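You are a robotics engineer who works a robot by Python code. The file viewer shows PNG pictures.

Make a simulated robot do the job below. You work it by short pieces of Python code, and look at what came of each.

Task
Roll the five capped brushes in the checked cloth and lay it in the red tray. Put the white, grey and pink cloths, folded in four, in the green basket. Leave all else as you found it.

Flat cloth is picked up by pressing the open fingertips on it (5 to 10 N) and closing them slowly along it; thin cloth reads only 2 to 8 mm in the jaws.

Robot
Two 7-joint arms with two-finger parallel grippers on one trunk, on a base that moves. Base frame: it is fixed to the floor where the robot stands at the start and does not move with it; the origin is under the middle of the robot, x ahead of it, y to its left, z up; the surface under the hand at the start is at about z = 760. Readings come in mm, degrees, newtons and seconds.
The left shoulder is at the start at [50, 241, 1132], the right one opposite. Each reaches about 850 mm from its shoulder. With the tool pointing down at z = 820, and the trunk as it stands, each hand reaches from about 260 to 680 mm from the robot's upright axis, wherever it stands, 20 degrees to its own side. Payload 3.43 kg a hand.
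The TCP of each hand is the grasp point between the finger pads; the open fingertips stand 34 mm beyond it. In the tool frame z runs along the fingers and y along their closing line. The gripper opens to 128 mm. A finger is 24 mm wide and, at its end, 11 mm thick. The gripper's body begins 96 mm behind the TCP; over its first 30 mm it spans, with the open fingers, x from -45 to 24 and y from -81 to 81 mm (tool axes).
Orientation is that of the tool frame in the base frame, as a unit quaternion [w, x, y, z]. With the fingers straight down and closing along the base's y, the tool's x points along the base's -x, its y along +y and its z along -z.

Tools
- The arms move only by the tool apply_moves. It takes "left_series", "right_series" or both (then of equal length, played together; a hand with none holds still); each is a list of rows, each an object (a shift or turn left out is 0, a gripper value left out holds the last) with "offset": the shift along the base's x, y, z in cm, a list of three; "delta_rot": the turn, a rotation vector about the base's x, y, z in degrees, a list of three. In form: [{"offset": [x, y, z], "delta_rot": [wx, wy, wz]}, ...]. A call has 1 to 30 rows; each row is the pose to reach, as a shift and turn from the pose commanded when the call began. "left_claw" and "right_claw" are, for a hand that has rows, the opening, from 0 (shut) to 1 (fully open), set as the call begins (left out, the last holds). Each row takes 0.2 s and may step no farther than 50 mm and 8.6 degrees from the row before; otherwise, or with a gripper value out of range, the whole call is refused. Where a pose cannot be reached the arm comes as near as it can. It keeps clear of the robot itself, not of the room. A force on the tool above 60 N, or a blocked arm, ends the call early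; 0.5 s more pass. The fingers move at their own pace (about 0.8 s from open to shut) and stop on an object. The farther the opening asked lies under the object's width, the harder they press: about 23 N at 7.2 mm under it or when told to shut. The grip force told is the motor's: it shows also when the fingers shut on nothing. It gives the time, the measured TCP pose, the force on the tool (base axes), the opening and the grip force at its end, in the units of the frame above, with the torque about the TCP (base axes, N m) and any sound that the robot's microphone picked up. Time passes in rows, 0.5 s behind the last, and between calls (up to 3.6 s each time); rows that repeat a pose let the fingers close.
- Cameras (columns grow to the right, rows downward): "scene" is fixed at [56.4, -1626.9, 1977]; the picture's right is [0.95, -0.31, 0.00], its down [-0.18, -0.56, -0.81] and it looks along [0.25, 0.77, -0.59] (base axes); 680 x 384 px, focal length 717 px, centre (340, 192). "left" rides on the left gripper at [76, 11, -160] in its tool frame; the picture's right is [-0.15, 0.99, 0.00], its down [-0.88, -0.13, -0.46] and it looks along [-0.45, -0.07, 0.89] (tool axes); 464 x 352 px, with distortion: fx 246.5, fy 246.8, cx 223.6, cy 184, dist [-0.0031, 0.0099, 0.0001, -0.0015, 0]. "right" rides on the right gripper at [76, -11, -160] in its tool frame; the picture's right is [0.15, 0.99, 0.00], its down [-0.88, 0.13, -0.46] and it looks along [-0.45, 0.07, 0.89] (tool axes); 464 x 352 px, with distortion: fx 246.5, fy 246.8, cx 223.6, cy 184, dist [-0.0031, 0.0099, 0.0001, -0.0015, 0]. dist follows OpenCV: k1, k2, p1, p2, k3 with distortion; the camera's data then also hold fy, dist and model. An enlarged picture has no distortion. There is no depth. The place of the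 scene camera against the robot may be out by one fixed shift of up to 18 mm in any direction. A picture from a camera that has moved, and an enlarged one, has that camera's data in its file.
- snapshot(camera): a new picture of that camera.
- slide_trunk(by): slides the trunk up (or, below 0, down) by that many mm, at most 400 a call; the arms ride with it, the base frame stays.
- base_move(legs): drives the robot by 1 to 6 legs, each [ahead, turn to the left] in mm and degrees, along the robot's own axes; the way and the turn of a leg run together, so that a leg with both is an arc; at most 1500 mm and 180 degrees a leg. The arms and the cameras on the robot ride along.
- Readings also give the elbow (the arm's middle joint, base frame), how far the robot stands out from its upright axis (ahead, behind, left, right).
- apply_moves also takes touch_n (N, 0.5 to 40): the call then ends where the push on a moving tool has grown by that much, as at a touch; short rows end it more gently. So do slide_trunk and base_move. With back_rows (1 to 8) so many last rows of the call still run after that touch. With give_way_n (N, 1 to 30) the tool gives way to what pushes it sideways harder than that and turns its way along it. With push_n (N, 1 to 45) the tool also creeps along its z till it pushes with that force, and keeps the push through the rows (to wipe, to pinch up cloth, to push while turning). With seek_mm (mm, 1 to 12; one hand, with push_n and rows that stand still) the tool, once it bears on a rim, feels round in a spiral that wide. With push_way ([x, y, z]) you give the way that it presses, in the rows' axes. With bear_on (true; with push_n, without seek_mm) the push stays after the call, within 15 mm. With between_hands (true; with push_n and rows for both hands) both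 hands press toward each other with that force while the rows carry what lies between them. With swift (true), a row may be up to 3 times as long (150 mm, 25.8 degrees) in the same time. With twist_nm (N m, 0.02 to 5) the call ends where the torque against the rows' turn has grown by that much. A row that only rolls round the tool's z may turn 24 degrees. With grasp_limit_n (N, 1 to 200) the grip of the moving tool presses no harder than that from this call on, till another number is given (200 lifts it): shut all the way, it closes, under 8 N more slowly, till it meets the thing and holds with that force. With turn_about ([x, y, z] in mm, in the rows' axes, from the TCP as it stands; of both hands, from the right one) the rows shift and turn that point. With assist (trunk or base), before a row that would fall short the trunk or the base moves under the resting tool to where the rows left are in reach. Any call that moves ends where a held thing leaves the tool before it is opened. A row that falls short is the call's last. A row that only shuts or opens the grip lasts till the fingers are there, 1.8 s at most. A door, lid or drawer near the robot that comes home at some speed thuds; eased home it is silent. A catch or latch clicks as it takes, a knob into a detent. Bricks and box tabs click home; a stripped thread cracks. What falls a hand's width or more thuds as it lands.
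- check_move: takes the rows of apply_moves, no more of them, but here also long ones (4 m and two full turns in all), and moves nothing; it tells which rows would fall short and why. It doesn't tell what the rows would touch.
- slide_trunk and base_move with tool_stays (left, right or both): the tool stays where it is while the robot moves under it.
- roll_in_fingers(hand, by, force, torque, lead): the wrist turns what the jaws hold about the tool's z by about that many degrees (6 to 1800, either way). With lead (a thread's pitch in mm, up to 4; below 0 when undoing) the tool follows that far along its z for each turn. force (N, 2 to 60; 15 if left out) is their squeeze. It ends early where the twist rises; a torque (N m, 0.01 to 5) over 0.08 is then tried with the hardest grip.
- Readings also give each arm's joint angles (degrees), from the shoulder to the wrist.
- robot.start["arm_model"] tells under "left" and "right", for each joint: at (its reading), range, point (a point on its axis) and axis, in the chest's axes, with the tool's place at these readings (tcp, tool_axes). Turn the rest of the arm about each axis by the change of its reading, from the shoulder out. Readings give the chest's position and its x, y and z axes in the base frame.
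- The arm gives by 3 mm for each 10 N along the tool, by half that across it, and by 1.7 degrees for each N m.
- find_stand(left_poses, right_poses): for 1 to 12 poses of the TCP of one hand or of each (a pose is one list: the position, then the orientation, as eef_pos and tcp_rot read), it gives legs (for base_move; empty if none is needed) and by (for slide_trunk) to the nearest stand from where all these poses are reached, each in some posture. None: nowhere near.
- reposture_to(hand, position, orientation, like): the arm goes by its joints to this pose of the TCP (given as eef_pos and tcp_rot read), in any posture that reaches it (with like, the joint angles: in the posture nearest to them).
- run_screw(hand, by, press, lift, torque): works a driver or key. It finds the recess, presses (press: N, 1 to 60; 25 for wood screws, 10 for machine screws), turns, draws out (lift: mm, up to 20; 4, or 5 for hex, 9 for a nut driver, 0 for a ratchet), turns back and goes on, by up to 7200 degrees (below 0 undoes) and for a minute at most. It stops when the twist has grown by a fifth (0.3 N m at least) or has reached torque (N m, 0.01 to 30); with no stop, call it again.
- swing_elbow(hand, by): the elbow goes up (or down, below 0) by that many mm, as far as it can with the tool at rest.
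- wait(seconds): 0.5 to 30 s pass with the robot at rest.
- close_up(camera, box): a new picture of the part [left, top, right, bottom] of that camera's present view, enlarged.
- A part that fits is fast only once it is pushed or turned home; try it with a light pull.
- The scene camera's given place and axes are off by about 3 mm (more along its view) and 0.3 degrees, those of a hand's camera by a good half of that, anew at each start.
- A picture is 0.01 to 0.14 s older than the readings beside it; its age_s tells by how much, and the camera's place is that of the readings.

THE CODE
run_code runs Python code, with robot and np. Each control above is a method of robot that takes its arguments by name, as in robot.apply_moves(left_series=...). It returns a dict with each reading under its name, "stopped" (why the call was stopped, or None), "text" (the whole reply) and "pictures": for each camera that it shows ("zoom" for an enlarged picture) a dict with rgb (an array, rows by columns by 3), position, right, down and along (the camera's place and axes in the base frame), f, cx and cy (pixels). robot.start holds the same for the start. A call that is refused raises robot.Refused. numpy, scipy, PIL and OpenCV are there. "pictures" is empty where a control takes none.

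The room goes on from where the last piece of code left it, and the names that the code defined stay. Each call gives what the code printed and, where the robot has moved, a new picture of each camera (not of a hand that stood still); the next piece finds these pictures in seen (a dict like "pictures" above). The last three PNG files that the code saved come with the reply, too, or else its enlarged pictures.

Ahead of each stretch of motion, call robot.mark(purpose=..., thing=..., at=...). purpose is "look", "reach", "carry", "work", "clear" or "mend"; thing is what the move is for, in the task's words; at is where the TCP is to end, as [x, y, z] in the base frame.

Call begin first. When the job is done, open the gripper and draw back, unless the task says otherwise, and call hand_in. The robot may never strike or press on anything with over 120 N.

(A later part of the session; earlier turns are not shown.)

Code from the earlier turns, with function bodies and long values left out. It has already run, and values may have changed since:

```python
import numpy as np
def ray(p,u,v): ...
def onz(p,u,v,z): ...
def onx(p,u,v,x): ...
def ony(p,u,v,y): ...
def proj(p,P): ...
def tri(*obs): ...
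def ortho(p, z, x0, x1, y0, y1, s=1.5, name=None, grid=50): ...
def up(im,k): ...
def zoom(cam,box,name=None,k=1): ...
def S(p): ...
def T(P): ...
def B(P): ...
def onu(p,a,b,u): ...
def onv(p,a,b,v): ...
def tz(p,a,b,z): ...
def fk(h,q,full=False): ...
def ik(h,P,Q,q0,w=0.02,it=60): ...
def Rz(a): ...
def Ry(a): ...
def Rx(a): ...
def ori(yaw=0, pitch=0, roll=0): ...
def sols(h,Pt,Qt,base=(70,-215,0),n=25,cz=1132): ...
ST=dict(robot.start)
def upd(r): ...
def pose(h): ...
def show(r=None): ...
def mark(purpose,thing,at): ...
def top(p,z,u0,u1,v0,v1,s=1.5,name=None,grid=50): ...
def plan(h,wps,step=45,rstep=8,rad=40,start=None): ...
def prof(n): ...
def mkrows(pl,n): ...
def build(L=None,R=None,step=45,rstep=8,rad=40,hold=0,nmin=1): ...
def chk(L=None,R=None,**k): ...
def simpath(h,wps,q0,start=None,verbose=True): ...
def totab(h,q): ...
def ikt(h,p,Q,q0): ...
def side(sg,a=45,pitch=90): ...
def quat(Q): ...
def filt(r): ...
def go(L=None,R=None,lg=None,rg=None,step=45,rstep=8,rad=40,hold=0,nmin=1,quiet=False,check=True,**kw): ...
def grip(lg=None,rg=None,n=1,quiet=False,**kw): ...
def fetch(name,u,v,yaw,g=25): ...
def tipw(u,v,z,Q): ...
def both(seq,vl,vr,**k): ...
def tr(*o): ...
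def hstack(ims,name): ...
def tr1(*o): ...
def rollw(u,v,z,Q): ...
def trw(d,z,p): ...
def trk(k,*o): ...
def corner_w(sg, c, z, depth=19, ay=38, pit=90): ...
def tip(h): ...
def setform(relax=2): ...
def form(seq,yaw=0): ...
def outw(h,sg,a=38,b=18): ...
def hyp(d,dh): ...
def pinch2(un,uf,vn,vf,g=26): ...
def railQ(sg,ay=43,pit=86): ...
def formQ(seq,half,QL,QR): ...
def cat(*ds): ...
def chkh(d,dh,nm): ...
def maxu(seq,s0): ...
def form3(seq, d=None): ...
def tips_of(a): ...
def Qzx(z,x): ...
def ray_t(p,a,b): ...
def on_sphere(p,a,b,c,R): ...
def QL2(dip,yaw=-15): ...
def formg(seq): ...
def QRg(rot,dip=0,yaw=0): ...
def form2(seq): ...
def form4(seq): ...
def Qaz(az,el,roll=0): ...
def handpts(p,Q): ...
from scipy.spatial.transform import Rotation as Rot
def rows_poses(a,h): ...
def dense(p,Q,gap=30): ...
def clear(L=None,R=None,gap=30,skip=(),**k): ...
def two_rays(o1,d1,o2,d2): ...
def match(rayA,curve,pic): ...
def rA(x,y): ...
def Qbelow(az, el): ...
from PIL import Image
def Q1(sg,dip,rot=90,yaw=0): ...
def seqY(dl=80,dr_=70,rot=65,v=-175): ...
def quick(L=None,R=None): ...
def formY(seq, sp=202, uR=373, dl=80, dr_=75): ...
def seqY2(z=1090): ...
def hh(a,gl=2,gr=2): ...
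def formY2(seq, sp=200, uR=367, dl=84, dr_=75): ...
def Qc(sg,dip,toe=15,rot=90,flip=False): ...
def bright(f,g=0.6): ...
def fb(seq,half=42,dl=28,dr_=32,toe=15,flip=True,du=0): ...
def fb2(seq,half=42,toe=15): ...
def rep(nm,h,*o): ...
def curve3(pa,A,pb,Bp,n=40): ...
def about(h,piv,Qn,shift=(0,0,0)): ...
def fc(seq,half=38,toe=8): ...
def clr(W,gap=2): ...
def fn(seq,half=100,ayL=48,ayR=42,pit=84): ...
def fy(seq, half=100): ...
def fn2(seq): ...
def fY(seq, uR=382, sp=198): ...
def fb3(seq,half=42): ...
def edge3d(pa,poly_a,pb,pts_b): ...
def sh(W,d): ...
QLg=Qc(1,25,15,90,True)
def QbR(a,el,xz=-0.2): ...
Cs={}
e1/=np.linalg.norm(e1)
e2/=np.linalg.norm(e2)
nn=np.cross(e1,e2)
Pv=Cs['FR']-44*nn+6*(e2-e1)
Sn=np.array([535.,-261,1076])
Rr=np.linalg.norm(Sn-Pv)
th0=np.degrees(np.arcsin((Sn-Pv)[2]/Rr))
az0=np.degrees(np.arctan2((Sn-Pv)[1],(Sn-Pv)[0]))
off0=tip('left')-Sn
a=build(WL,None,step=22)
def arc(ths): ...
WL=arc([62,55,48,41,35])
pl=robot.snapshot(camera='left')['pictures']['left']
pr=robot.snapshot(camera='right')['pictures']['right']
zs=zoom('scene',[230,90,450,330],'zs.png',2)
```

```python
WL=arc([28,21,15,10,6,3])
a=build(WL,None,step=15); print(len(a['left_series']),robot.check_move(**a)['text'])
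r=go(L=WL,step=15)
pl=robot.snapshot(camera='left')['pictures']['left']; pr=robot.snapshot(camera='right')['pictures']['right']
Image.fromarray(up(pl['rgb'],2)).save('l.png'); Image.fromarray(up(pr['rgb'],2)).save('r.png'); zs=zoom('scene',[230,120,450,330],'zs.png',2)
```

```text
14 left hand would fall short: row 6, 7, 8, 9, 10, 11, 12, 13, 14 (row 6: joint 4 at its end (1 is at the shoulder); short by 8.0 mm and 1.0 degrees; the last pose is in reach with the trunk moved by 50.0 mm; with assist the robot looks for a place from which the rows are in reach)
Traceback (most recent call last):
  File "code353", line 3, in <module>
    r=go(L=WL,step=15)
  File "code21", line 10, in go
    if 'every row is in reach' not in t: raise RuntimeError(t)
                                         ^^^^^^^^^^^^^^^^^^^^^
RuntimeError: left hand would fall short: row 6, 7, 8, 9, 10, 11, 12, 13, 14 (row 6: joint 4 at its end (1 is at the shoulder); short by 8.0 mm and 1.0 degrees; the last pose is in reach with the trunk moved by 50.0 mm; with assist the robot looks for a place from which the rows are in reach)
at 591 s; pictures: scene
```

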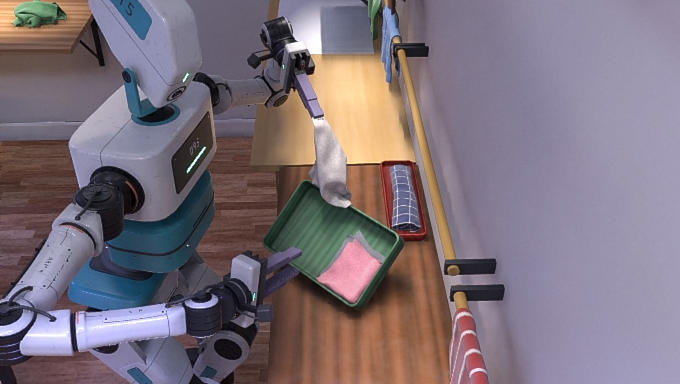

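```python
def arc2(seq):
    W=[]
    for (p,Q),(th,yw) in zip(arc([s[0] for s in seq]),seq):
        W.append(tipw(*(p+34*Q[:,2]),Rz(yw)@QLg))
    return W
WL=arc2([(28,0),(21,-8),(15,-12),(10,-13),(6,-13),(3,-13)])
a=build(WL,None,step=15); t=robot.check_move(**a)['text']; print(len(a['left_series']),t); clear(WL,None,3,skip=('pink',),step=15)
if 'every row' in t:
    r=go(L=WL,step=15)
    pl=robot.snapshot(camera='left')['pictures']['left']; pr=robot.snapshot(camera='right')['pictures']['right']
    Image.fromarray(up(pl['rgb'],2)).save('l.png'); Image.fromarray(up(pr['rgb'],2)).save('r.png'); zs=zoom('scene',[230,120,450,330],'zs.png',2)
```

```text
14 every row is in reach
left {}
t 594.6 stopped: None
left [497.9 -51.5 982.1] z [0.03, -0.91, -0.42] x [-1.0, -0.04, -0.0] gap 1.5 grip 23.2 F [ 1.4 -1.   0.6] q [-2, 38, 32, 124, -72, 96, -134]
right [ 436.3 -507.5 1028.7] z [0.55, 0.79, -0.26] x [0.82, -0.58, -0.0] gap 32.3 grip 0.1 F [-0.7  4.3 -1.5] q [81, 91, -87, 121, -20, 40, 9]
at 595 s; pictures: scene, left, l.png, r.png, zs.png
```

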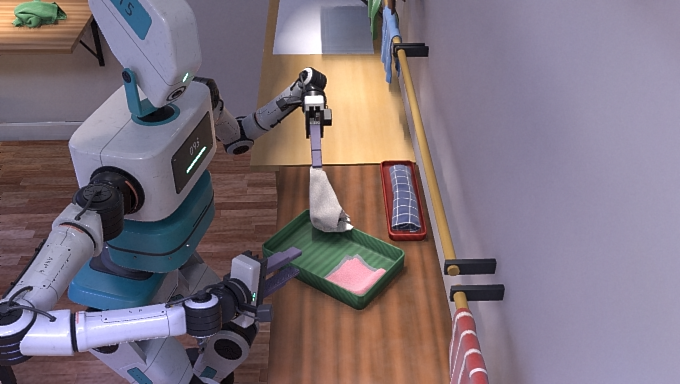

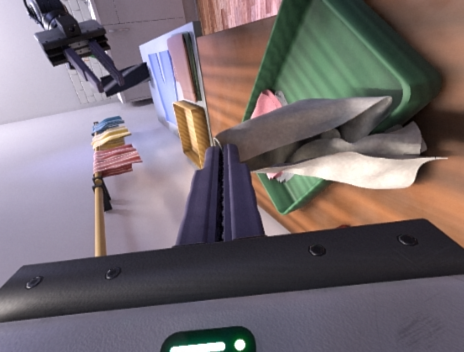

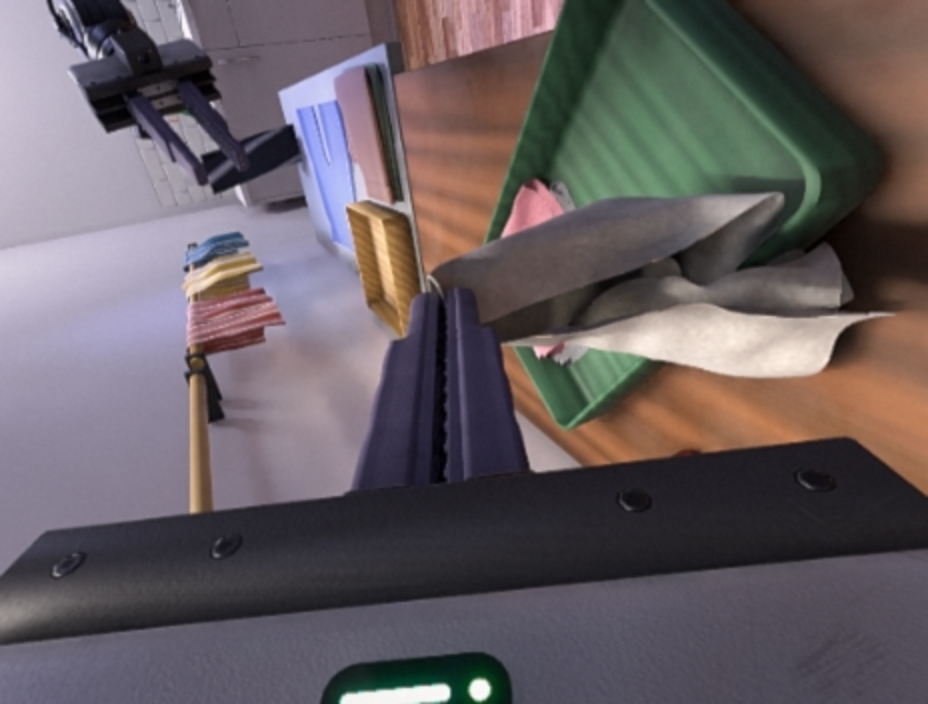

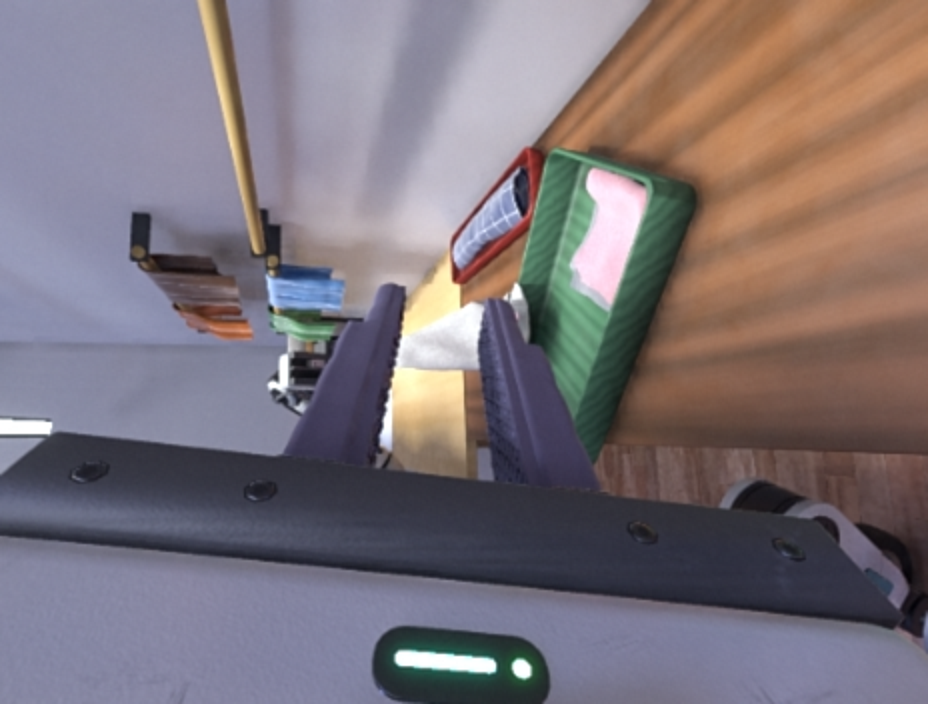

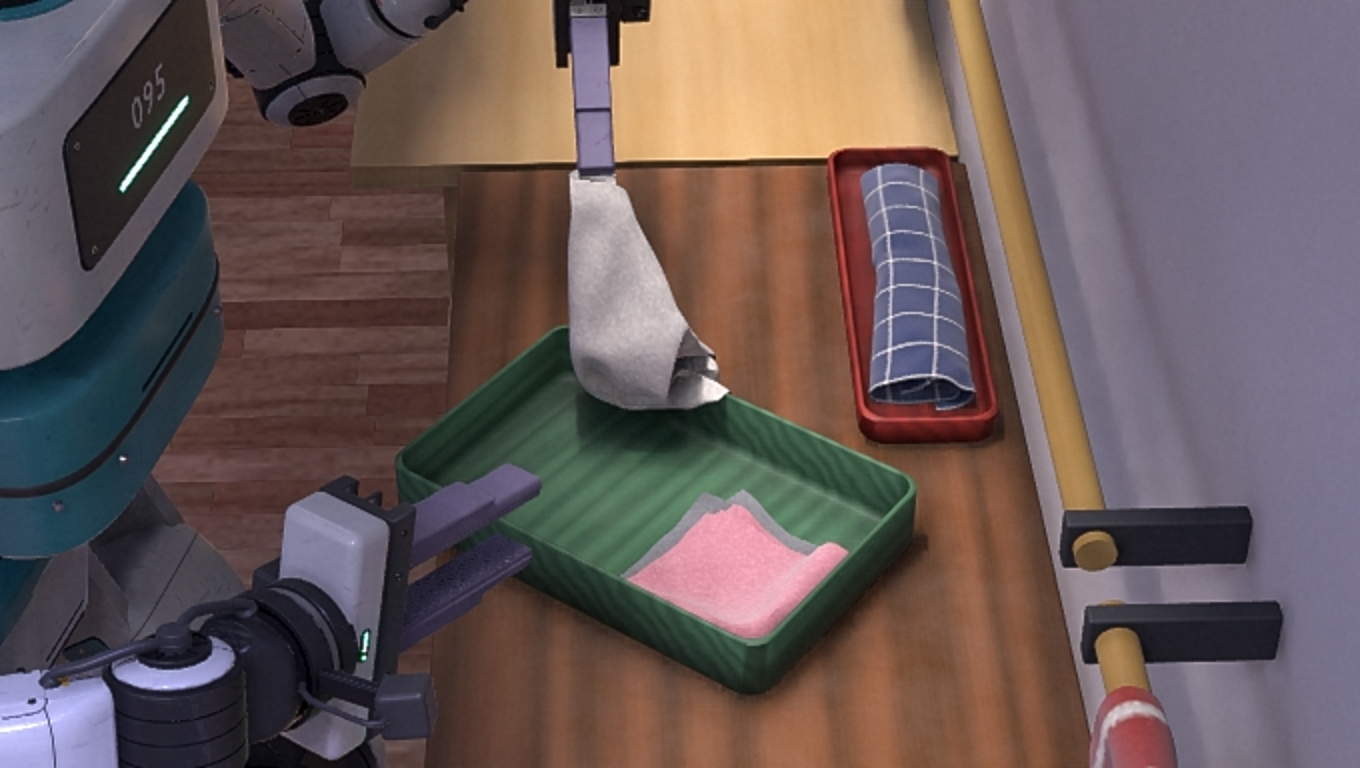

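```python
Cs={}
for nm,b in (('NL',(560,326)),('NR',(396,462)),('FL',(916,487)),('FR',(757,648))):
    Cs[nm]=tz(S(zs),b[0]/2,b[1]/2,806); print(nm,np.round(Cs[nm],1))
print([round(np.linalg.norm(Cs[a]-Cs[b])) for a,b in (('NL','NR'),('FL','FR'),('NL','FL'),('NR','FR'))])
z2=zoom('left',[310,75,450,200],'zl.png',2); z3=zoom('scene',[300,190,370,245],'zs.png',2); z1=zoom('right',[225,125,295,195],'zr.png',2)
for f in('zl.png','zr.png','zs.png'): bright(f,0.65)
```

```text
NL [469.  -35.5 806. ]
NR [ 356.9 -184.8  806. ]
FL [ 710.6 -223.2  806. ]
FR [ 593.9 -373.2  806. ]
[187, 190, 306, 303]
at 595 s; pictures: zl.png, zr.png, zs.png
```

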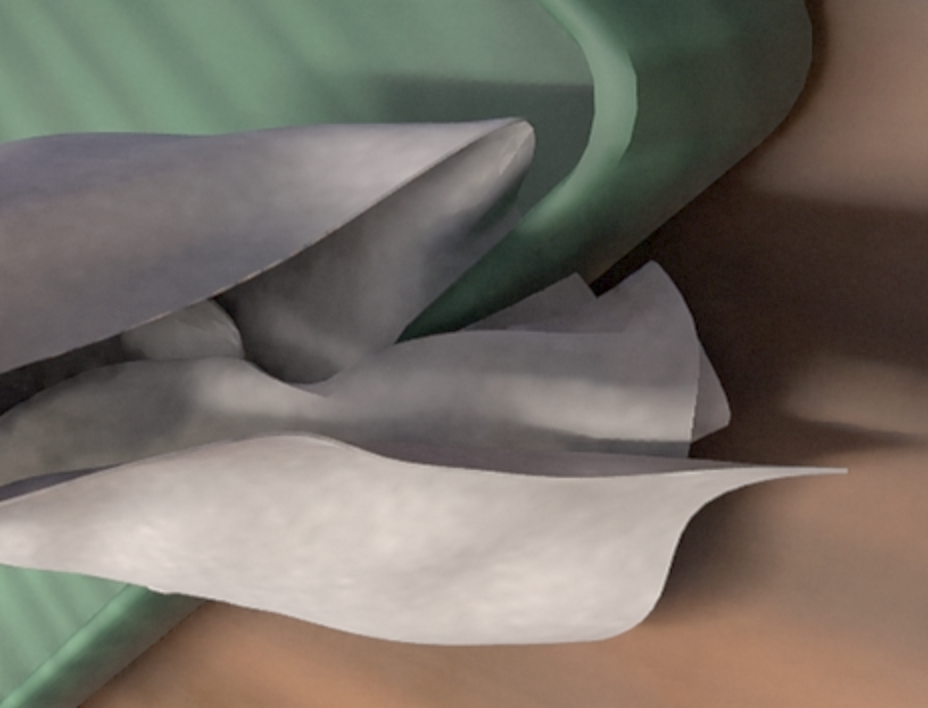

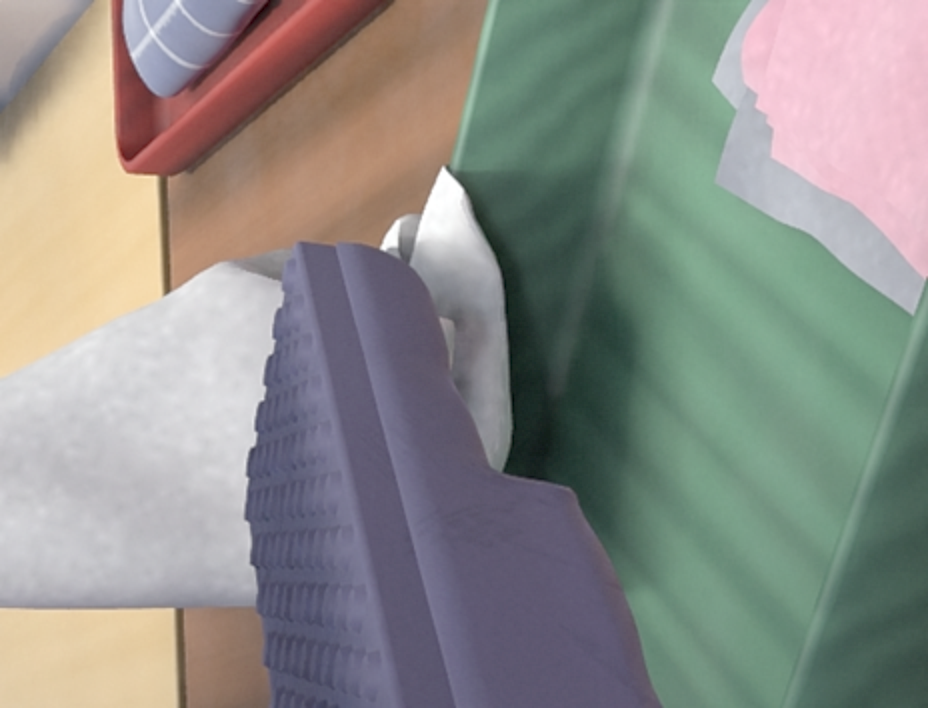

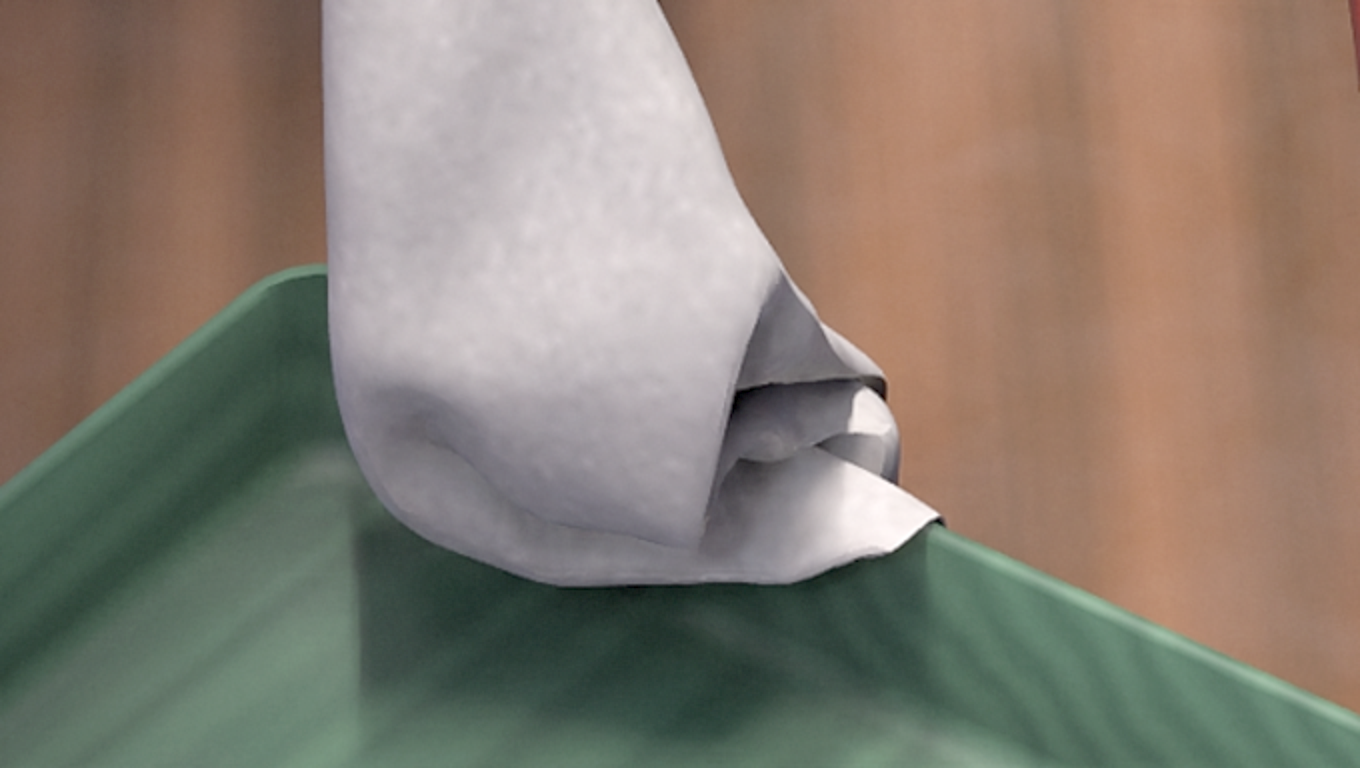

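```python
Cb=np.mean(list(Cs.values()),axis=0); yawb=-38.2
def bk(a,s,z,C=None,yaw=None):
    C=Cb if C is None else C; yaw=yawb if yaw is None else yaw
    p=Rz(yaw)@np.array([a,s,0.]); return np.array([C[0]+p[0],C[1]+p[1],z])
def Qw(dip,yaw=None):
    yaw=yawb if yaw is None else yaw; c,s=np.cos(np.radians(dip)),np.sin(np.radians(dip))
    return Rz(yaw)@Qzx((0,c,-s),(0,s,c))
Qg=Qw(48)
from scipy.spatial.transform import Slerp
def slerp(Qa,Qb,k): return Slerp([0,1],Rot.from_matrix([Qa,Qb]))(k).as_matrix()
Q0=pose('right')[1]
WR=[tipw(440,-290,930,slerp(Q0,Qg,0.6)),tipw(*(bk(-153,55,782)-60*Qg[:,2]),Qg)]
a=build(None,WR,step=40); print(len(a['right_series']),robot.check_move(**a)['text'])
print(hh(build([pose('left')],WR+[tipw(*bk(-153,55,782),Qg)],step=40),2,30))
C0=np.array([568,-534,0.])
print(quick(None,WR+[tipw(*bk(-153,55,782),Qg),tipw(*bk(-153,55,782,(Cb+C0)/2,-19),Qw(48,-19)),tipw(*bk(-153,55,782,C0,0),Qw(48,0))]))
print(ST.get('stands out'),[k for k in ST])
```

```text
14 every row is in reach
[372, 343, 315, 288, 262, 237, 211, 186, 161, 142, 128, 126, 124, 95, 69, 56]
every row is in reach
[450.0, 280.0, 510.0, 610.0] ['stopped', 'text', 'time', 'left_eef_pos', 'left_tcp_rot', 'left_force', 'left_moment', 'left_finger_gap', 'left_gripper_force', 'left_joint angles', 'left_elbow', 'right_eef_pos', 'right_tcp_rot', 'right_force', 'right_moment', 'right_finger_gap', 'right_gripper_force', 'right_joint angles', 'right_elbow', 'trunk travel left (down, up)', 'robot x, y, heading', 'stands out', 'chest position', 'chest axes', 'pictures', 'arm_model', "left joints allow a turn about the tool's z of", "right joints allow a turn about the tool's z of", 'left_mean force', 'right_mean force', 'stopped in row 3 (left hand)', 'stopped in row 6 (left hand)', 'stopped in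 row 8 (right hand)']
at 595 s; pictures: scene
```

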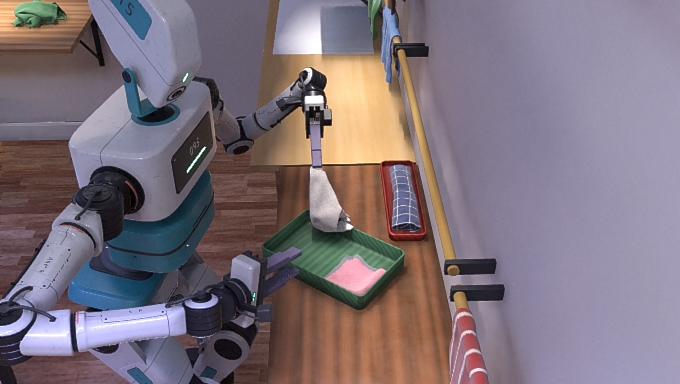

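```python
mark('mend','green basket',tipw(*bk(-153,55,782),Qg)[0])
r=go(R=WR,rg=30,step=40)
pr=robot.snapshot(camera='right')['pictures']['right']
Image.fromarray(up(pr['rgb'],2)).save('r.png'); z1=zoom('right',[190,60,350,190],'zr.png',2); bright('zr.png',0.65)
print(np.round(proj(pr,B(bk(-153,55,806)))*2),np.round(proj(pr,B(bk(-153,90,806)))*2),np.round(proj(pr,B(bk(-153,0,806)))*2))
```

```text
t 598.2 stopped: None
left [497.8 -51.6 982.7] z [0.03, -0.9, -0.43] x [-1.0, -0.04, -0.0] gap 1.5 grip 22.9 F [ 0.4 -0.3  1.3] q [-1, 38, 32, 124, -72, 96, -134]
right [ 407.7 -115.3  852.2] z [0.41, 0.53, -0.74] x [0.45, 0.59, 0.67] gap 29.3 grip 0.0 F [1.7 1.9 1.5] q [82, 4, -105, 123, -144, 60, 67]
[453. 262.] [461. 200.] [440. 371.]
at 598 s; pictures: scene, right, r.png, zr.png
```

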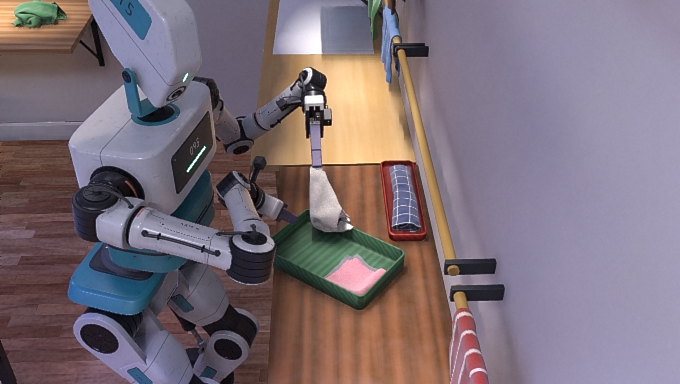

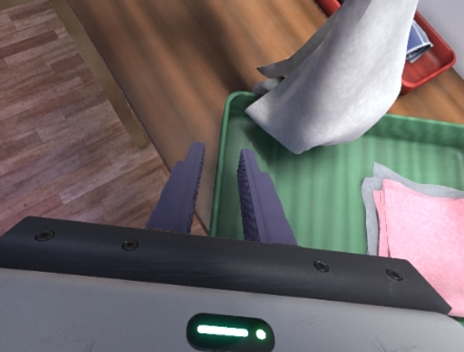

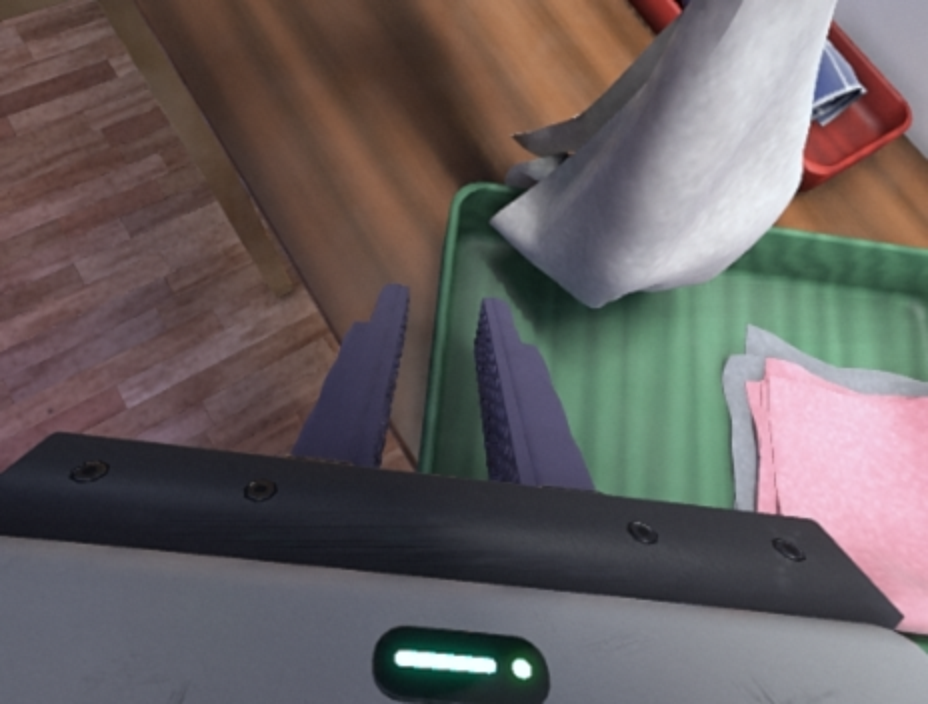

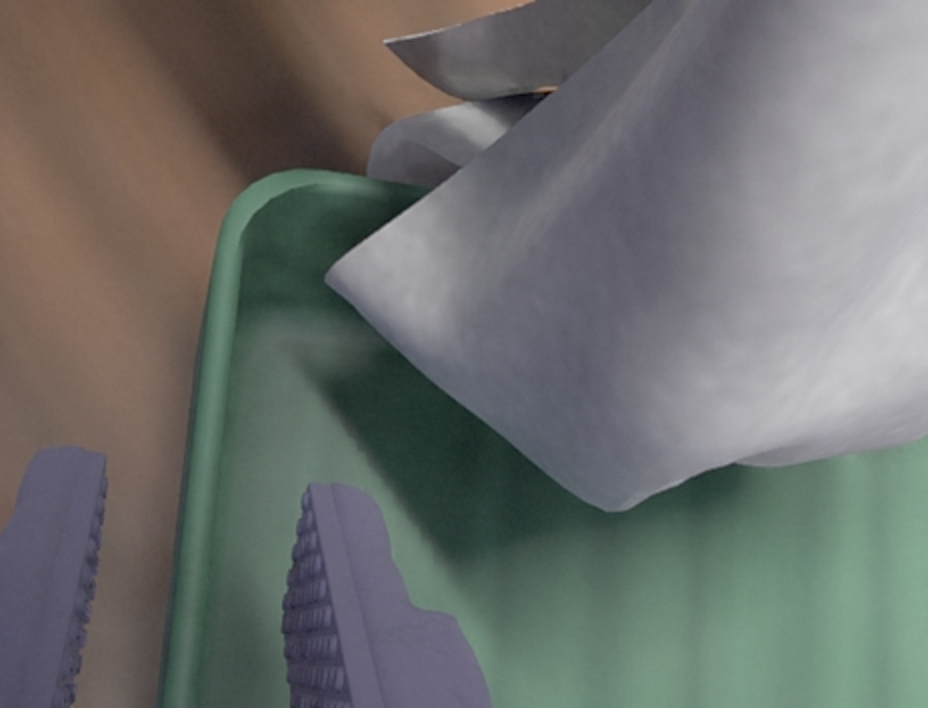

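```python
r=go(R=[tipw(*bk(-155.3,50,783),Qg)],step=20)
r=grip(None,0,n=3)
pr=robot.snapshot(camera='right')['pictures']['right']
Image.fromarray(up(pr['rgb'],2)).save('r.png'); bright('r.png',0.7)
r=upd(robot.wait(seconds=0.5)); F0=T(ST['left_force']); print(F0, T(ST['right_force']))
```

```text
t 599.3 stopped: None
left [497.9 -51.5 982.5] z [0.03, -0.9, -0.43] x [-1.0, -0.04, -0.0] gap 1.5 grip 22.3 F [ 0.5 -0.3  1.4] q [-1, 38, 32, 124, -72, 96, -134]
right [426.8 -86.7 808.1] z [0.41, 0.53, -0.74] x [0.46, 0.58, 0.67] gap 29.3 grip 0.0 F [-0.5  2.9  0.6] q [77, -1, -108, 112, -147, 56, 66]
t 600.5 stopped: None
left [497.9 -51.6 982.5] z [0.03, -0.9, -0.43] x [-1.0, -0.04, -0.0] gap 1.5 grip 22.8 F [ 0.5 -0.4  1.5] q [-2, 38, 32, 124, -72, 96, -134]
right [427.7 -87.  808.2] z [0.41, 0.53, -0.74] x [0.46, 0.58, 0.67] gap 4.9 grip 23.3 F [-1.6  1.9 -1.3] q [77, -1, -108, 112, -148, 56, 66]
[ 0.3 -0.3  1.4] [-1.5  2.  -1.4]
at 601 s; pictures: scene, right, r.png
```

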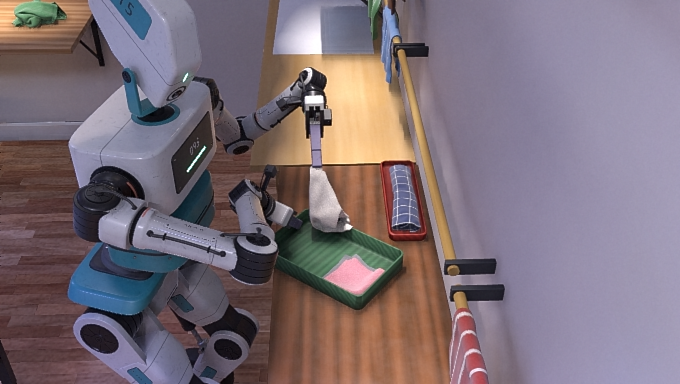

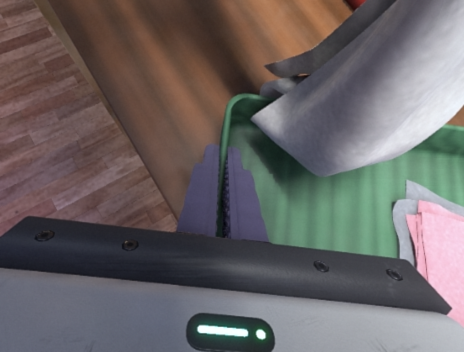

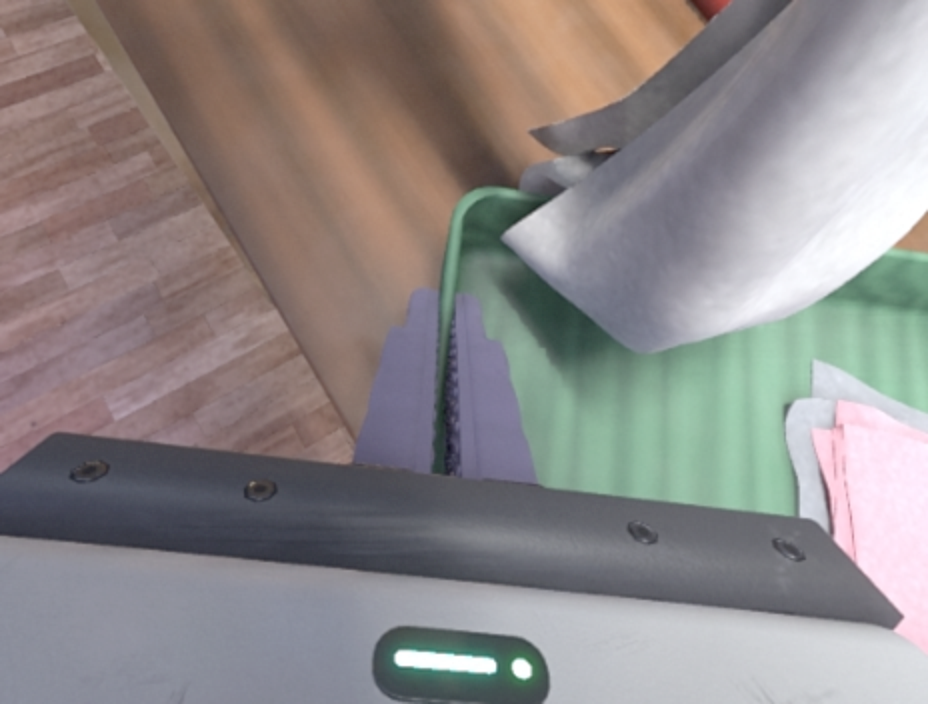

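```python
QLn=pose('left')[1]
mark('mend','white cloth',tipw(498,-55,1045,QLn)[0])
r=go(L=[tipw(498,-60,990,QLn)],step=15,quiet=True); print(tip('left'),T(ST['left_force']))
r=go(L=[tipw(498,-55,1045,QLn)],step=5,touch_n=6); print(tip('left'))
pr=robot.snapshot(camera='right')['pictures']['right']
z1=zoom('right',[200,20,400,180],'zr.png',2); bright('zr.png',0.65); z2=zoom('left',[270,60,464,220],'zl.png',2); bright('zl.png',0.65); z3=zoom('scene',[285,150,385,250],'zs.png',2)
```

```text
[497.9 -59.5 990. ] [ 0.4 -1.   0.1]
t 605.5 stopped: None
left [ 497.   -24.4 1059.7] z [0.03, -0.9, -0.43] x [-1.0, -0.04, -0.0] gap 1.5 grip 23.2 F [ 1.  -1.   0.3] q [7, 48, 36, 122, -61, 98, -124]
right [427.8 -87.  808.2] z [0.41, 0.53, -0.74] x [0.46, 0.58, 0.67] gap 4.9 grip 22.8 F [-1.   2.1 -1. ] q [77, -1, -108, 112, -148, 56, 66]
[ 498.1  -55.1 1045.2]
at 606 s; pictures: scene, left, zr.png, zl.png, zs.png
```

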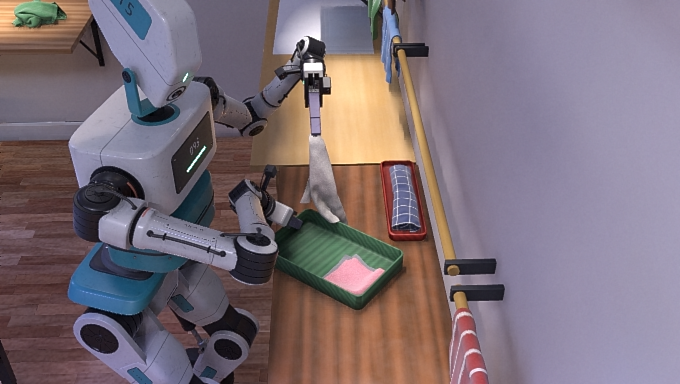

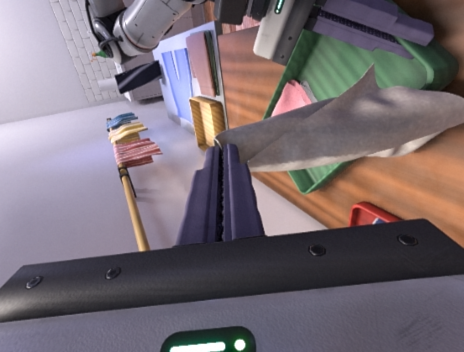

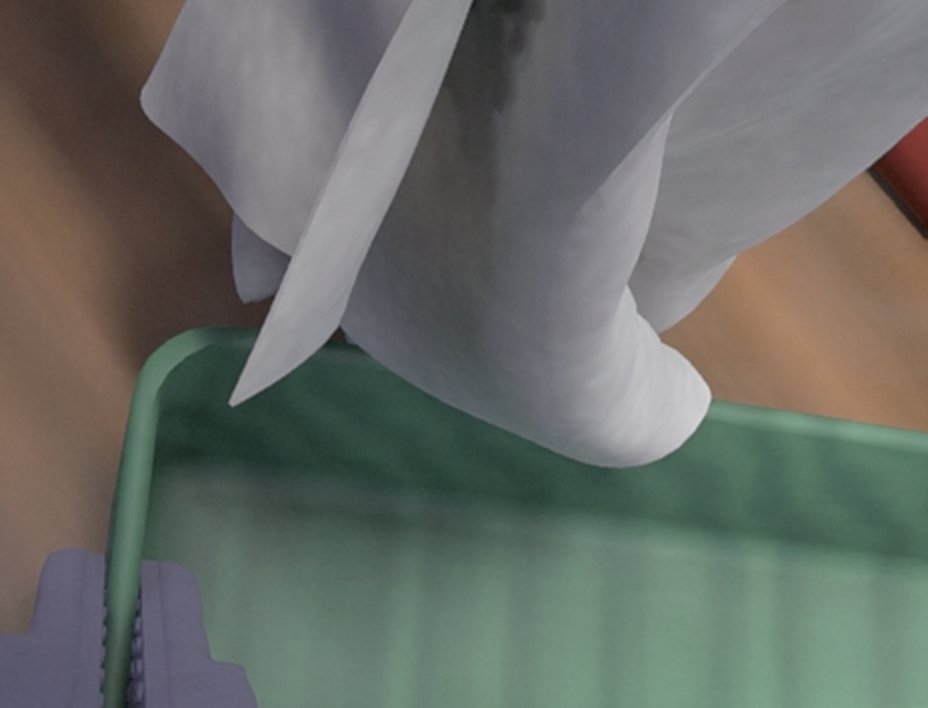

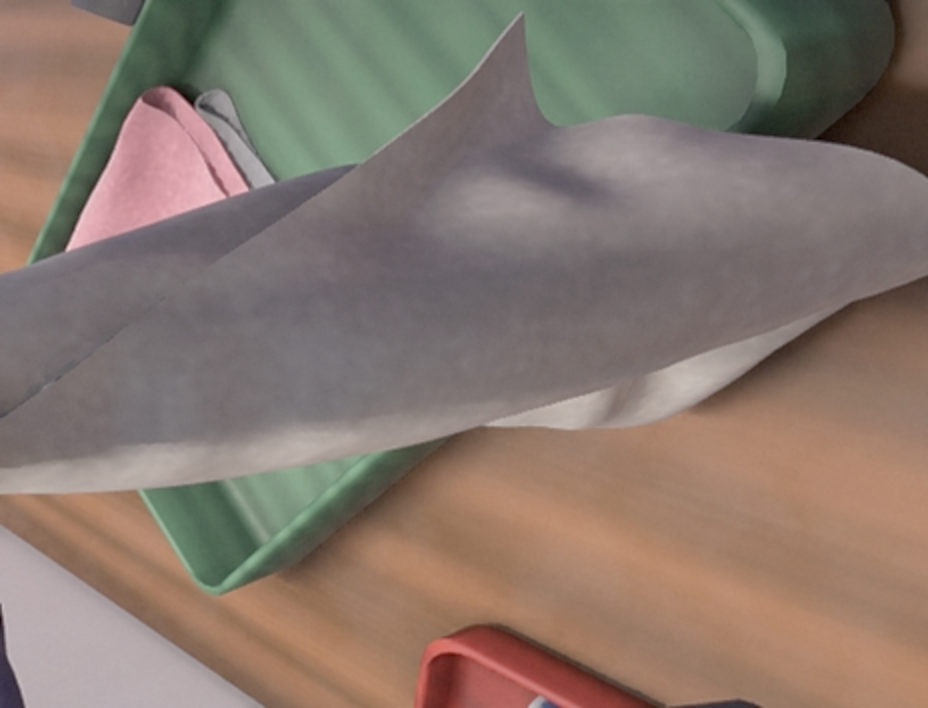

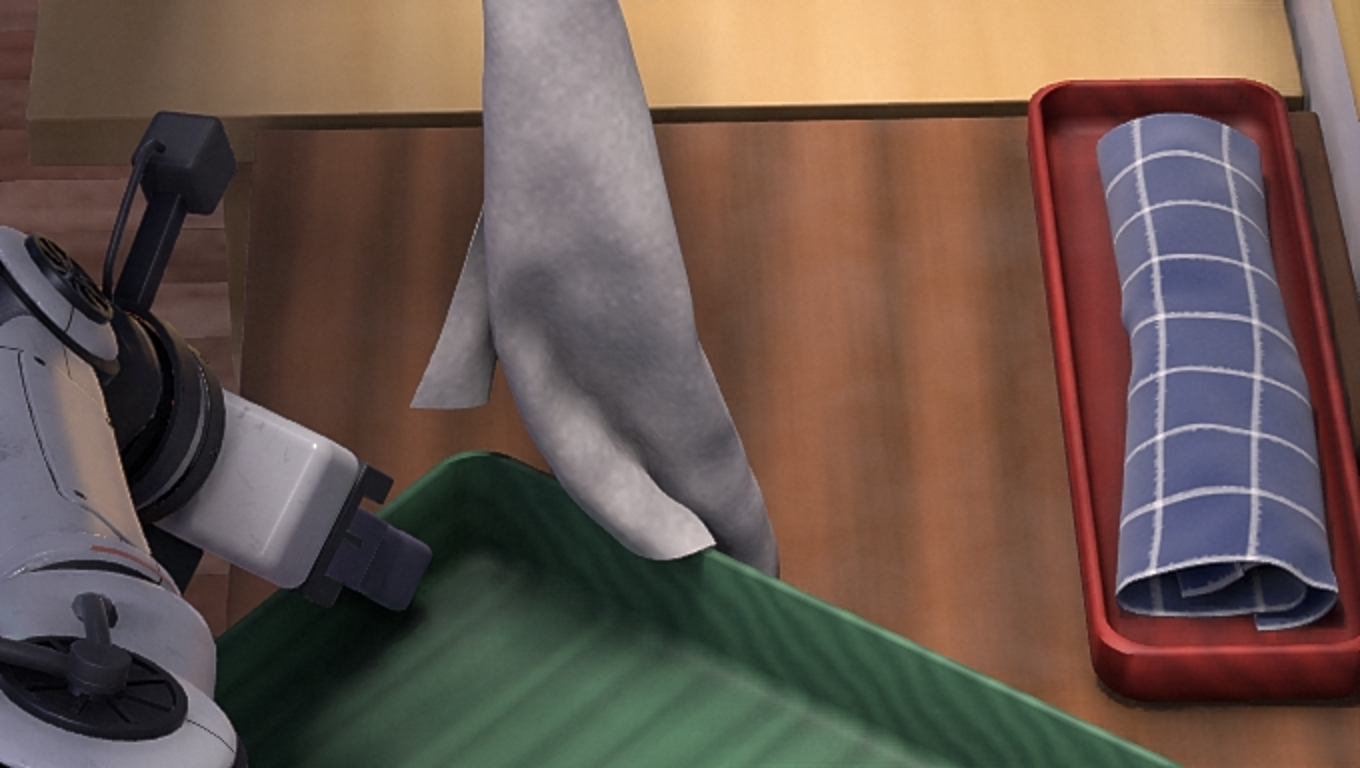

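```python
WL=[tipw(505,-55,1120,QLn),tipw(520,-62,1190,QLn)]
print(robot.check_move(**build(WL,None,step=20))['text'])
mark('mend','white cloth',WL[-1][0])
r=go(L=WL,step=18)
z1=zoom('right',[180,0,464,200],'zr.png',2); z3=zoom('scene',[250,80,430,320],'zs.png',2)
```

```text
every row is in reach
t 608.0 stopped: None
left [ 518.4  -31.4 1204.6] z [0.03, -0.9, -0.43] x [-1.0, -0.04, -0.0] gap 1.5 grip 23.0 F [ 1.1 -1.2 -1.3] q [42, 71, 8, 108, -47, 89, -116]
right [427.7 -86.9 808.2] z [0.41, 0.53, -0.74] x [0.46, 0.58, 0.67] gap 4.9 grip 23.1 F [-0.1  2.3 -1.3] q [77, -1, -108, 112, -148, 56, 66]
at 608 s; pictures: scene, left, zr.png, zs.png
```

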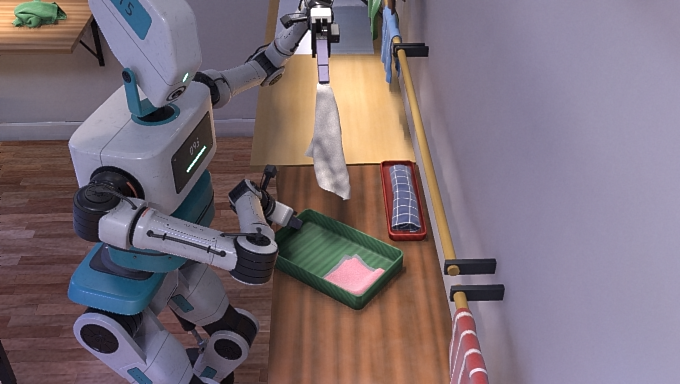

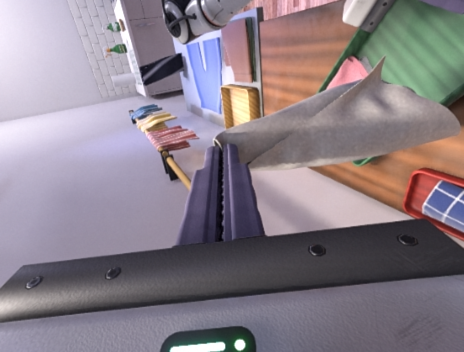

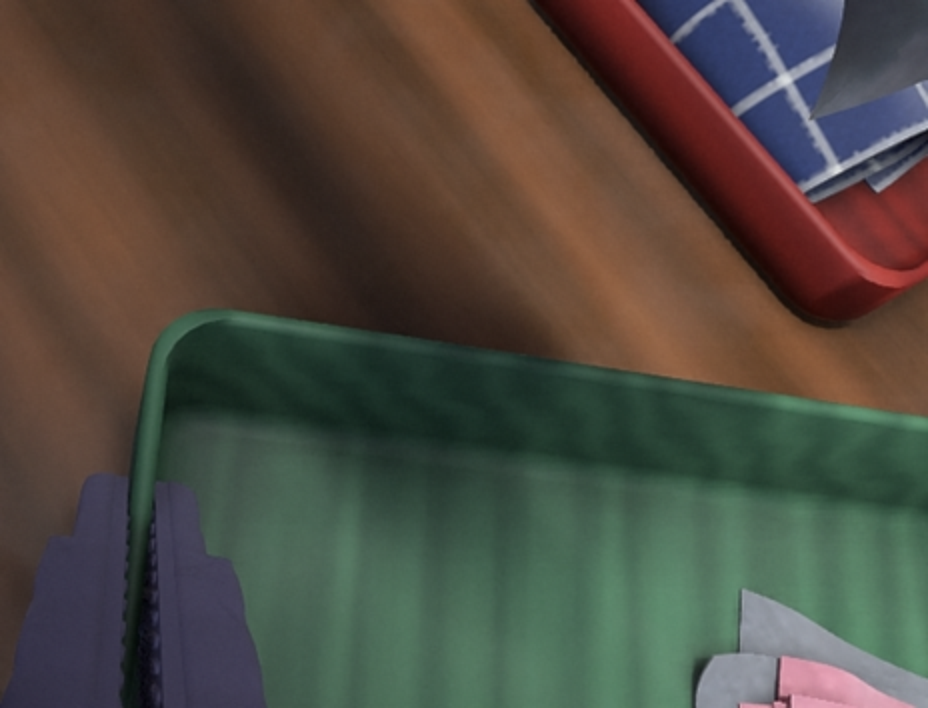

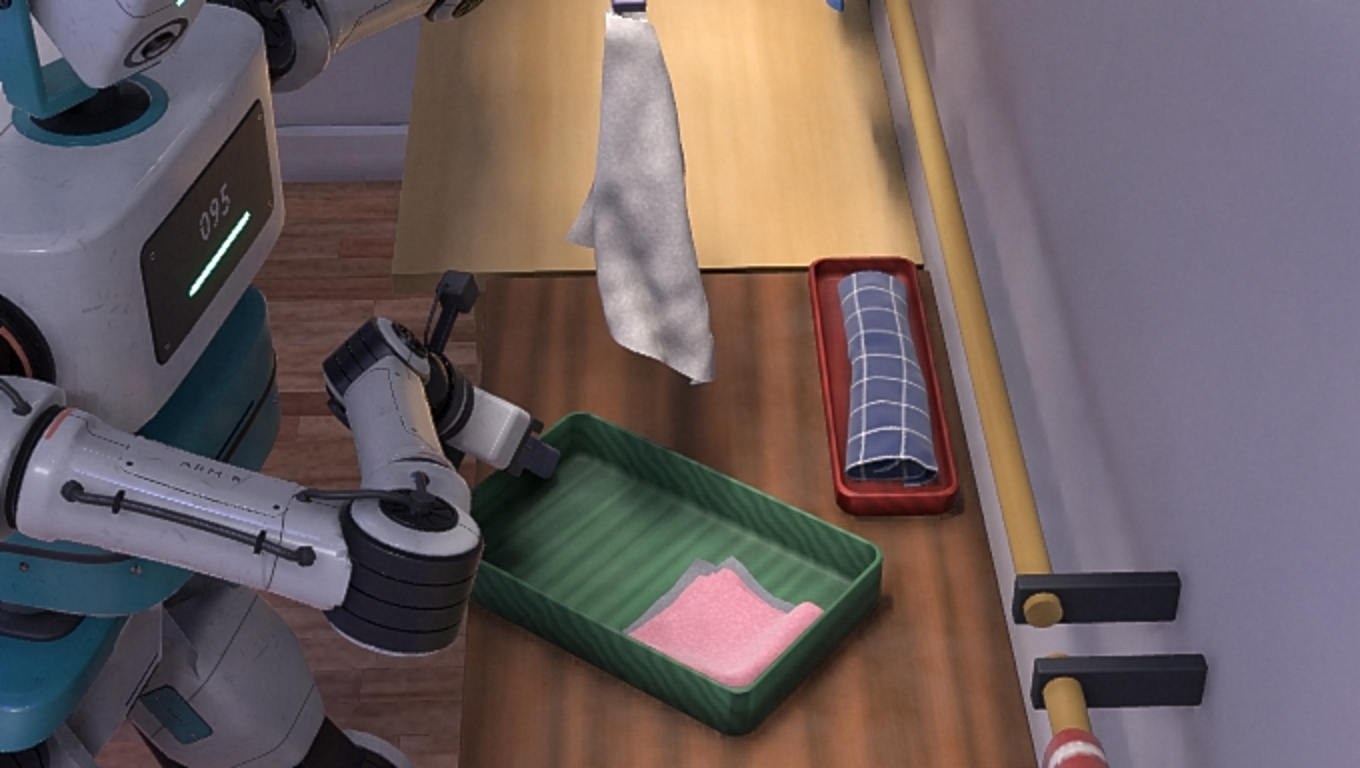

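```python
Cn={}
for nm,b in (('NL',(577,413)),('FL',(883,549)),('FR',(742,693))):
    Cn[nm]=tz(S(z3),b[0]/2,b[1]/2,806); print(nm,np.round(Cn[nm],1))
d=Cn['FL']-Cn['NL']; print('yaw',np.degrees(np.arctan2(d[1],d[0])))
s0=robot.start['pictures']['scene']; Image.fromarray(up(s0['rgb'][290:384,260:450],6)).save('s0.png')
pR,QR=pose('right'); t0=tip('right'); yw=np.degrees(np.arctan2(d[1],d[0]))
t1=np.array([414.5,-484,t0[2]])
WR=[tipw(*(t0+(t1-t0)*k),Rz(-yw*k)@QR) for k in (0.25,0.5,0.75,1)]
a=build(None,WR,step=28); print(len(a['right_series']),robot.check_move(**a)['text'])
```

```text
NL [470.7 -35.4 806. ]
FL [ 708.6 -217.1  806. ]
FR [ 590.1 -371.1  806. ]
yaw -37.387788454613265
17 every row is in reach
at 609 s; pictures: scene, s0.png
```

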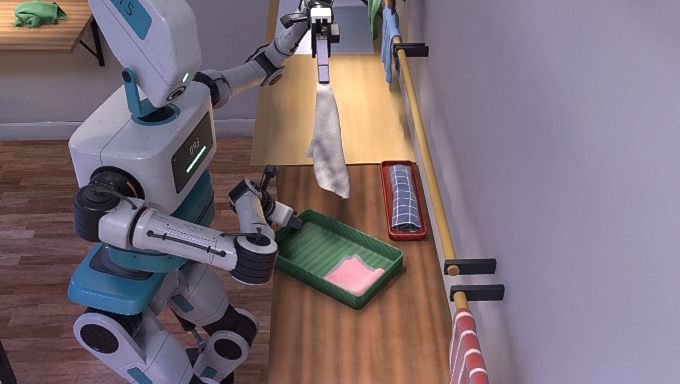

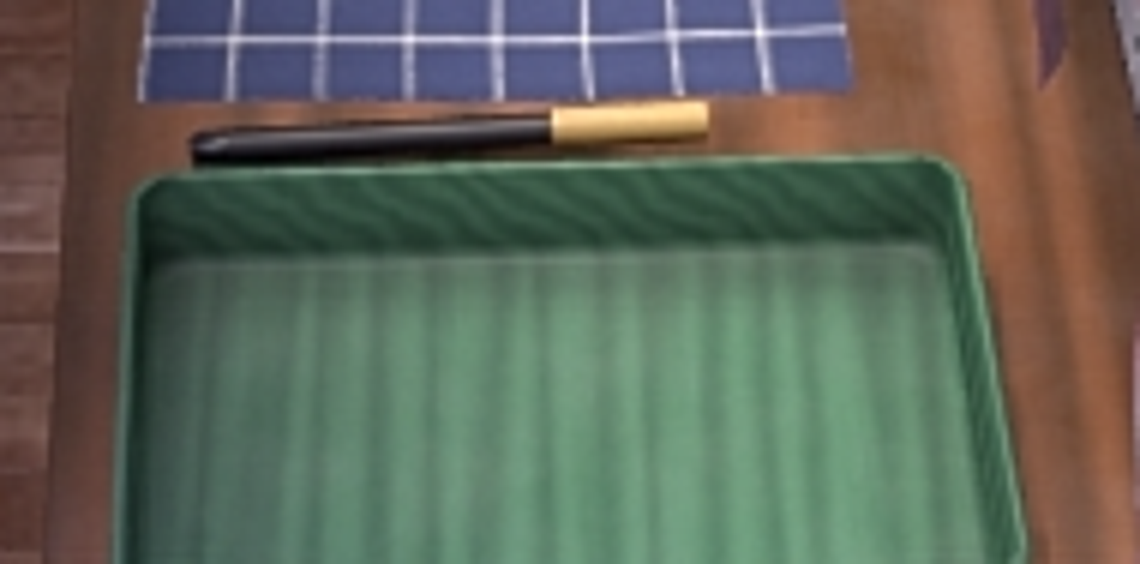

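```python
t1=np.array([414.5,-481,t0[2]])
WR=[tipw(*(t0+(t1-t0)*k),Rz(-yw*k)@QR) for k in (0.25,0.5,0.75,1)]
mark('mend','green basket',WR[-1][0])
r=go(R=WR,step=26)
ps=robot.snapshot(camera='scene')['pictures']['scene']; Image.fromarray(up(ps['rgb'][290:384,260:450],6)).save('s1.png')
pr=robot.snapshot(camera='right')['pictures']['right']; Image.fromarray(up(pr['rgb'],2)).save('r.png')
```

```text
t 613.8 stopped: None
left [ 518.5  -31.4 1204.3] z [0.03, -0.9, -0.43] x [-1.0, -0.04, -0.0] gap 1.5 grip 22.9 F [ 0.4 -0.7  0. ] q [42, 71, 9, 108, -47, 89, -116]
right [ 413.2 -504.   808.4] z [0.0, 0.67, -0.74] x [0.01, 0.74, 0.67] gap 4.9 grip 23.0 F [ 1.2  3.1 -1.1] q [59, 65, -76, 100, -62, 68, -83]
at 614 s; pictures: scene, right, s1.png, r.png
```

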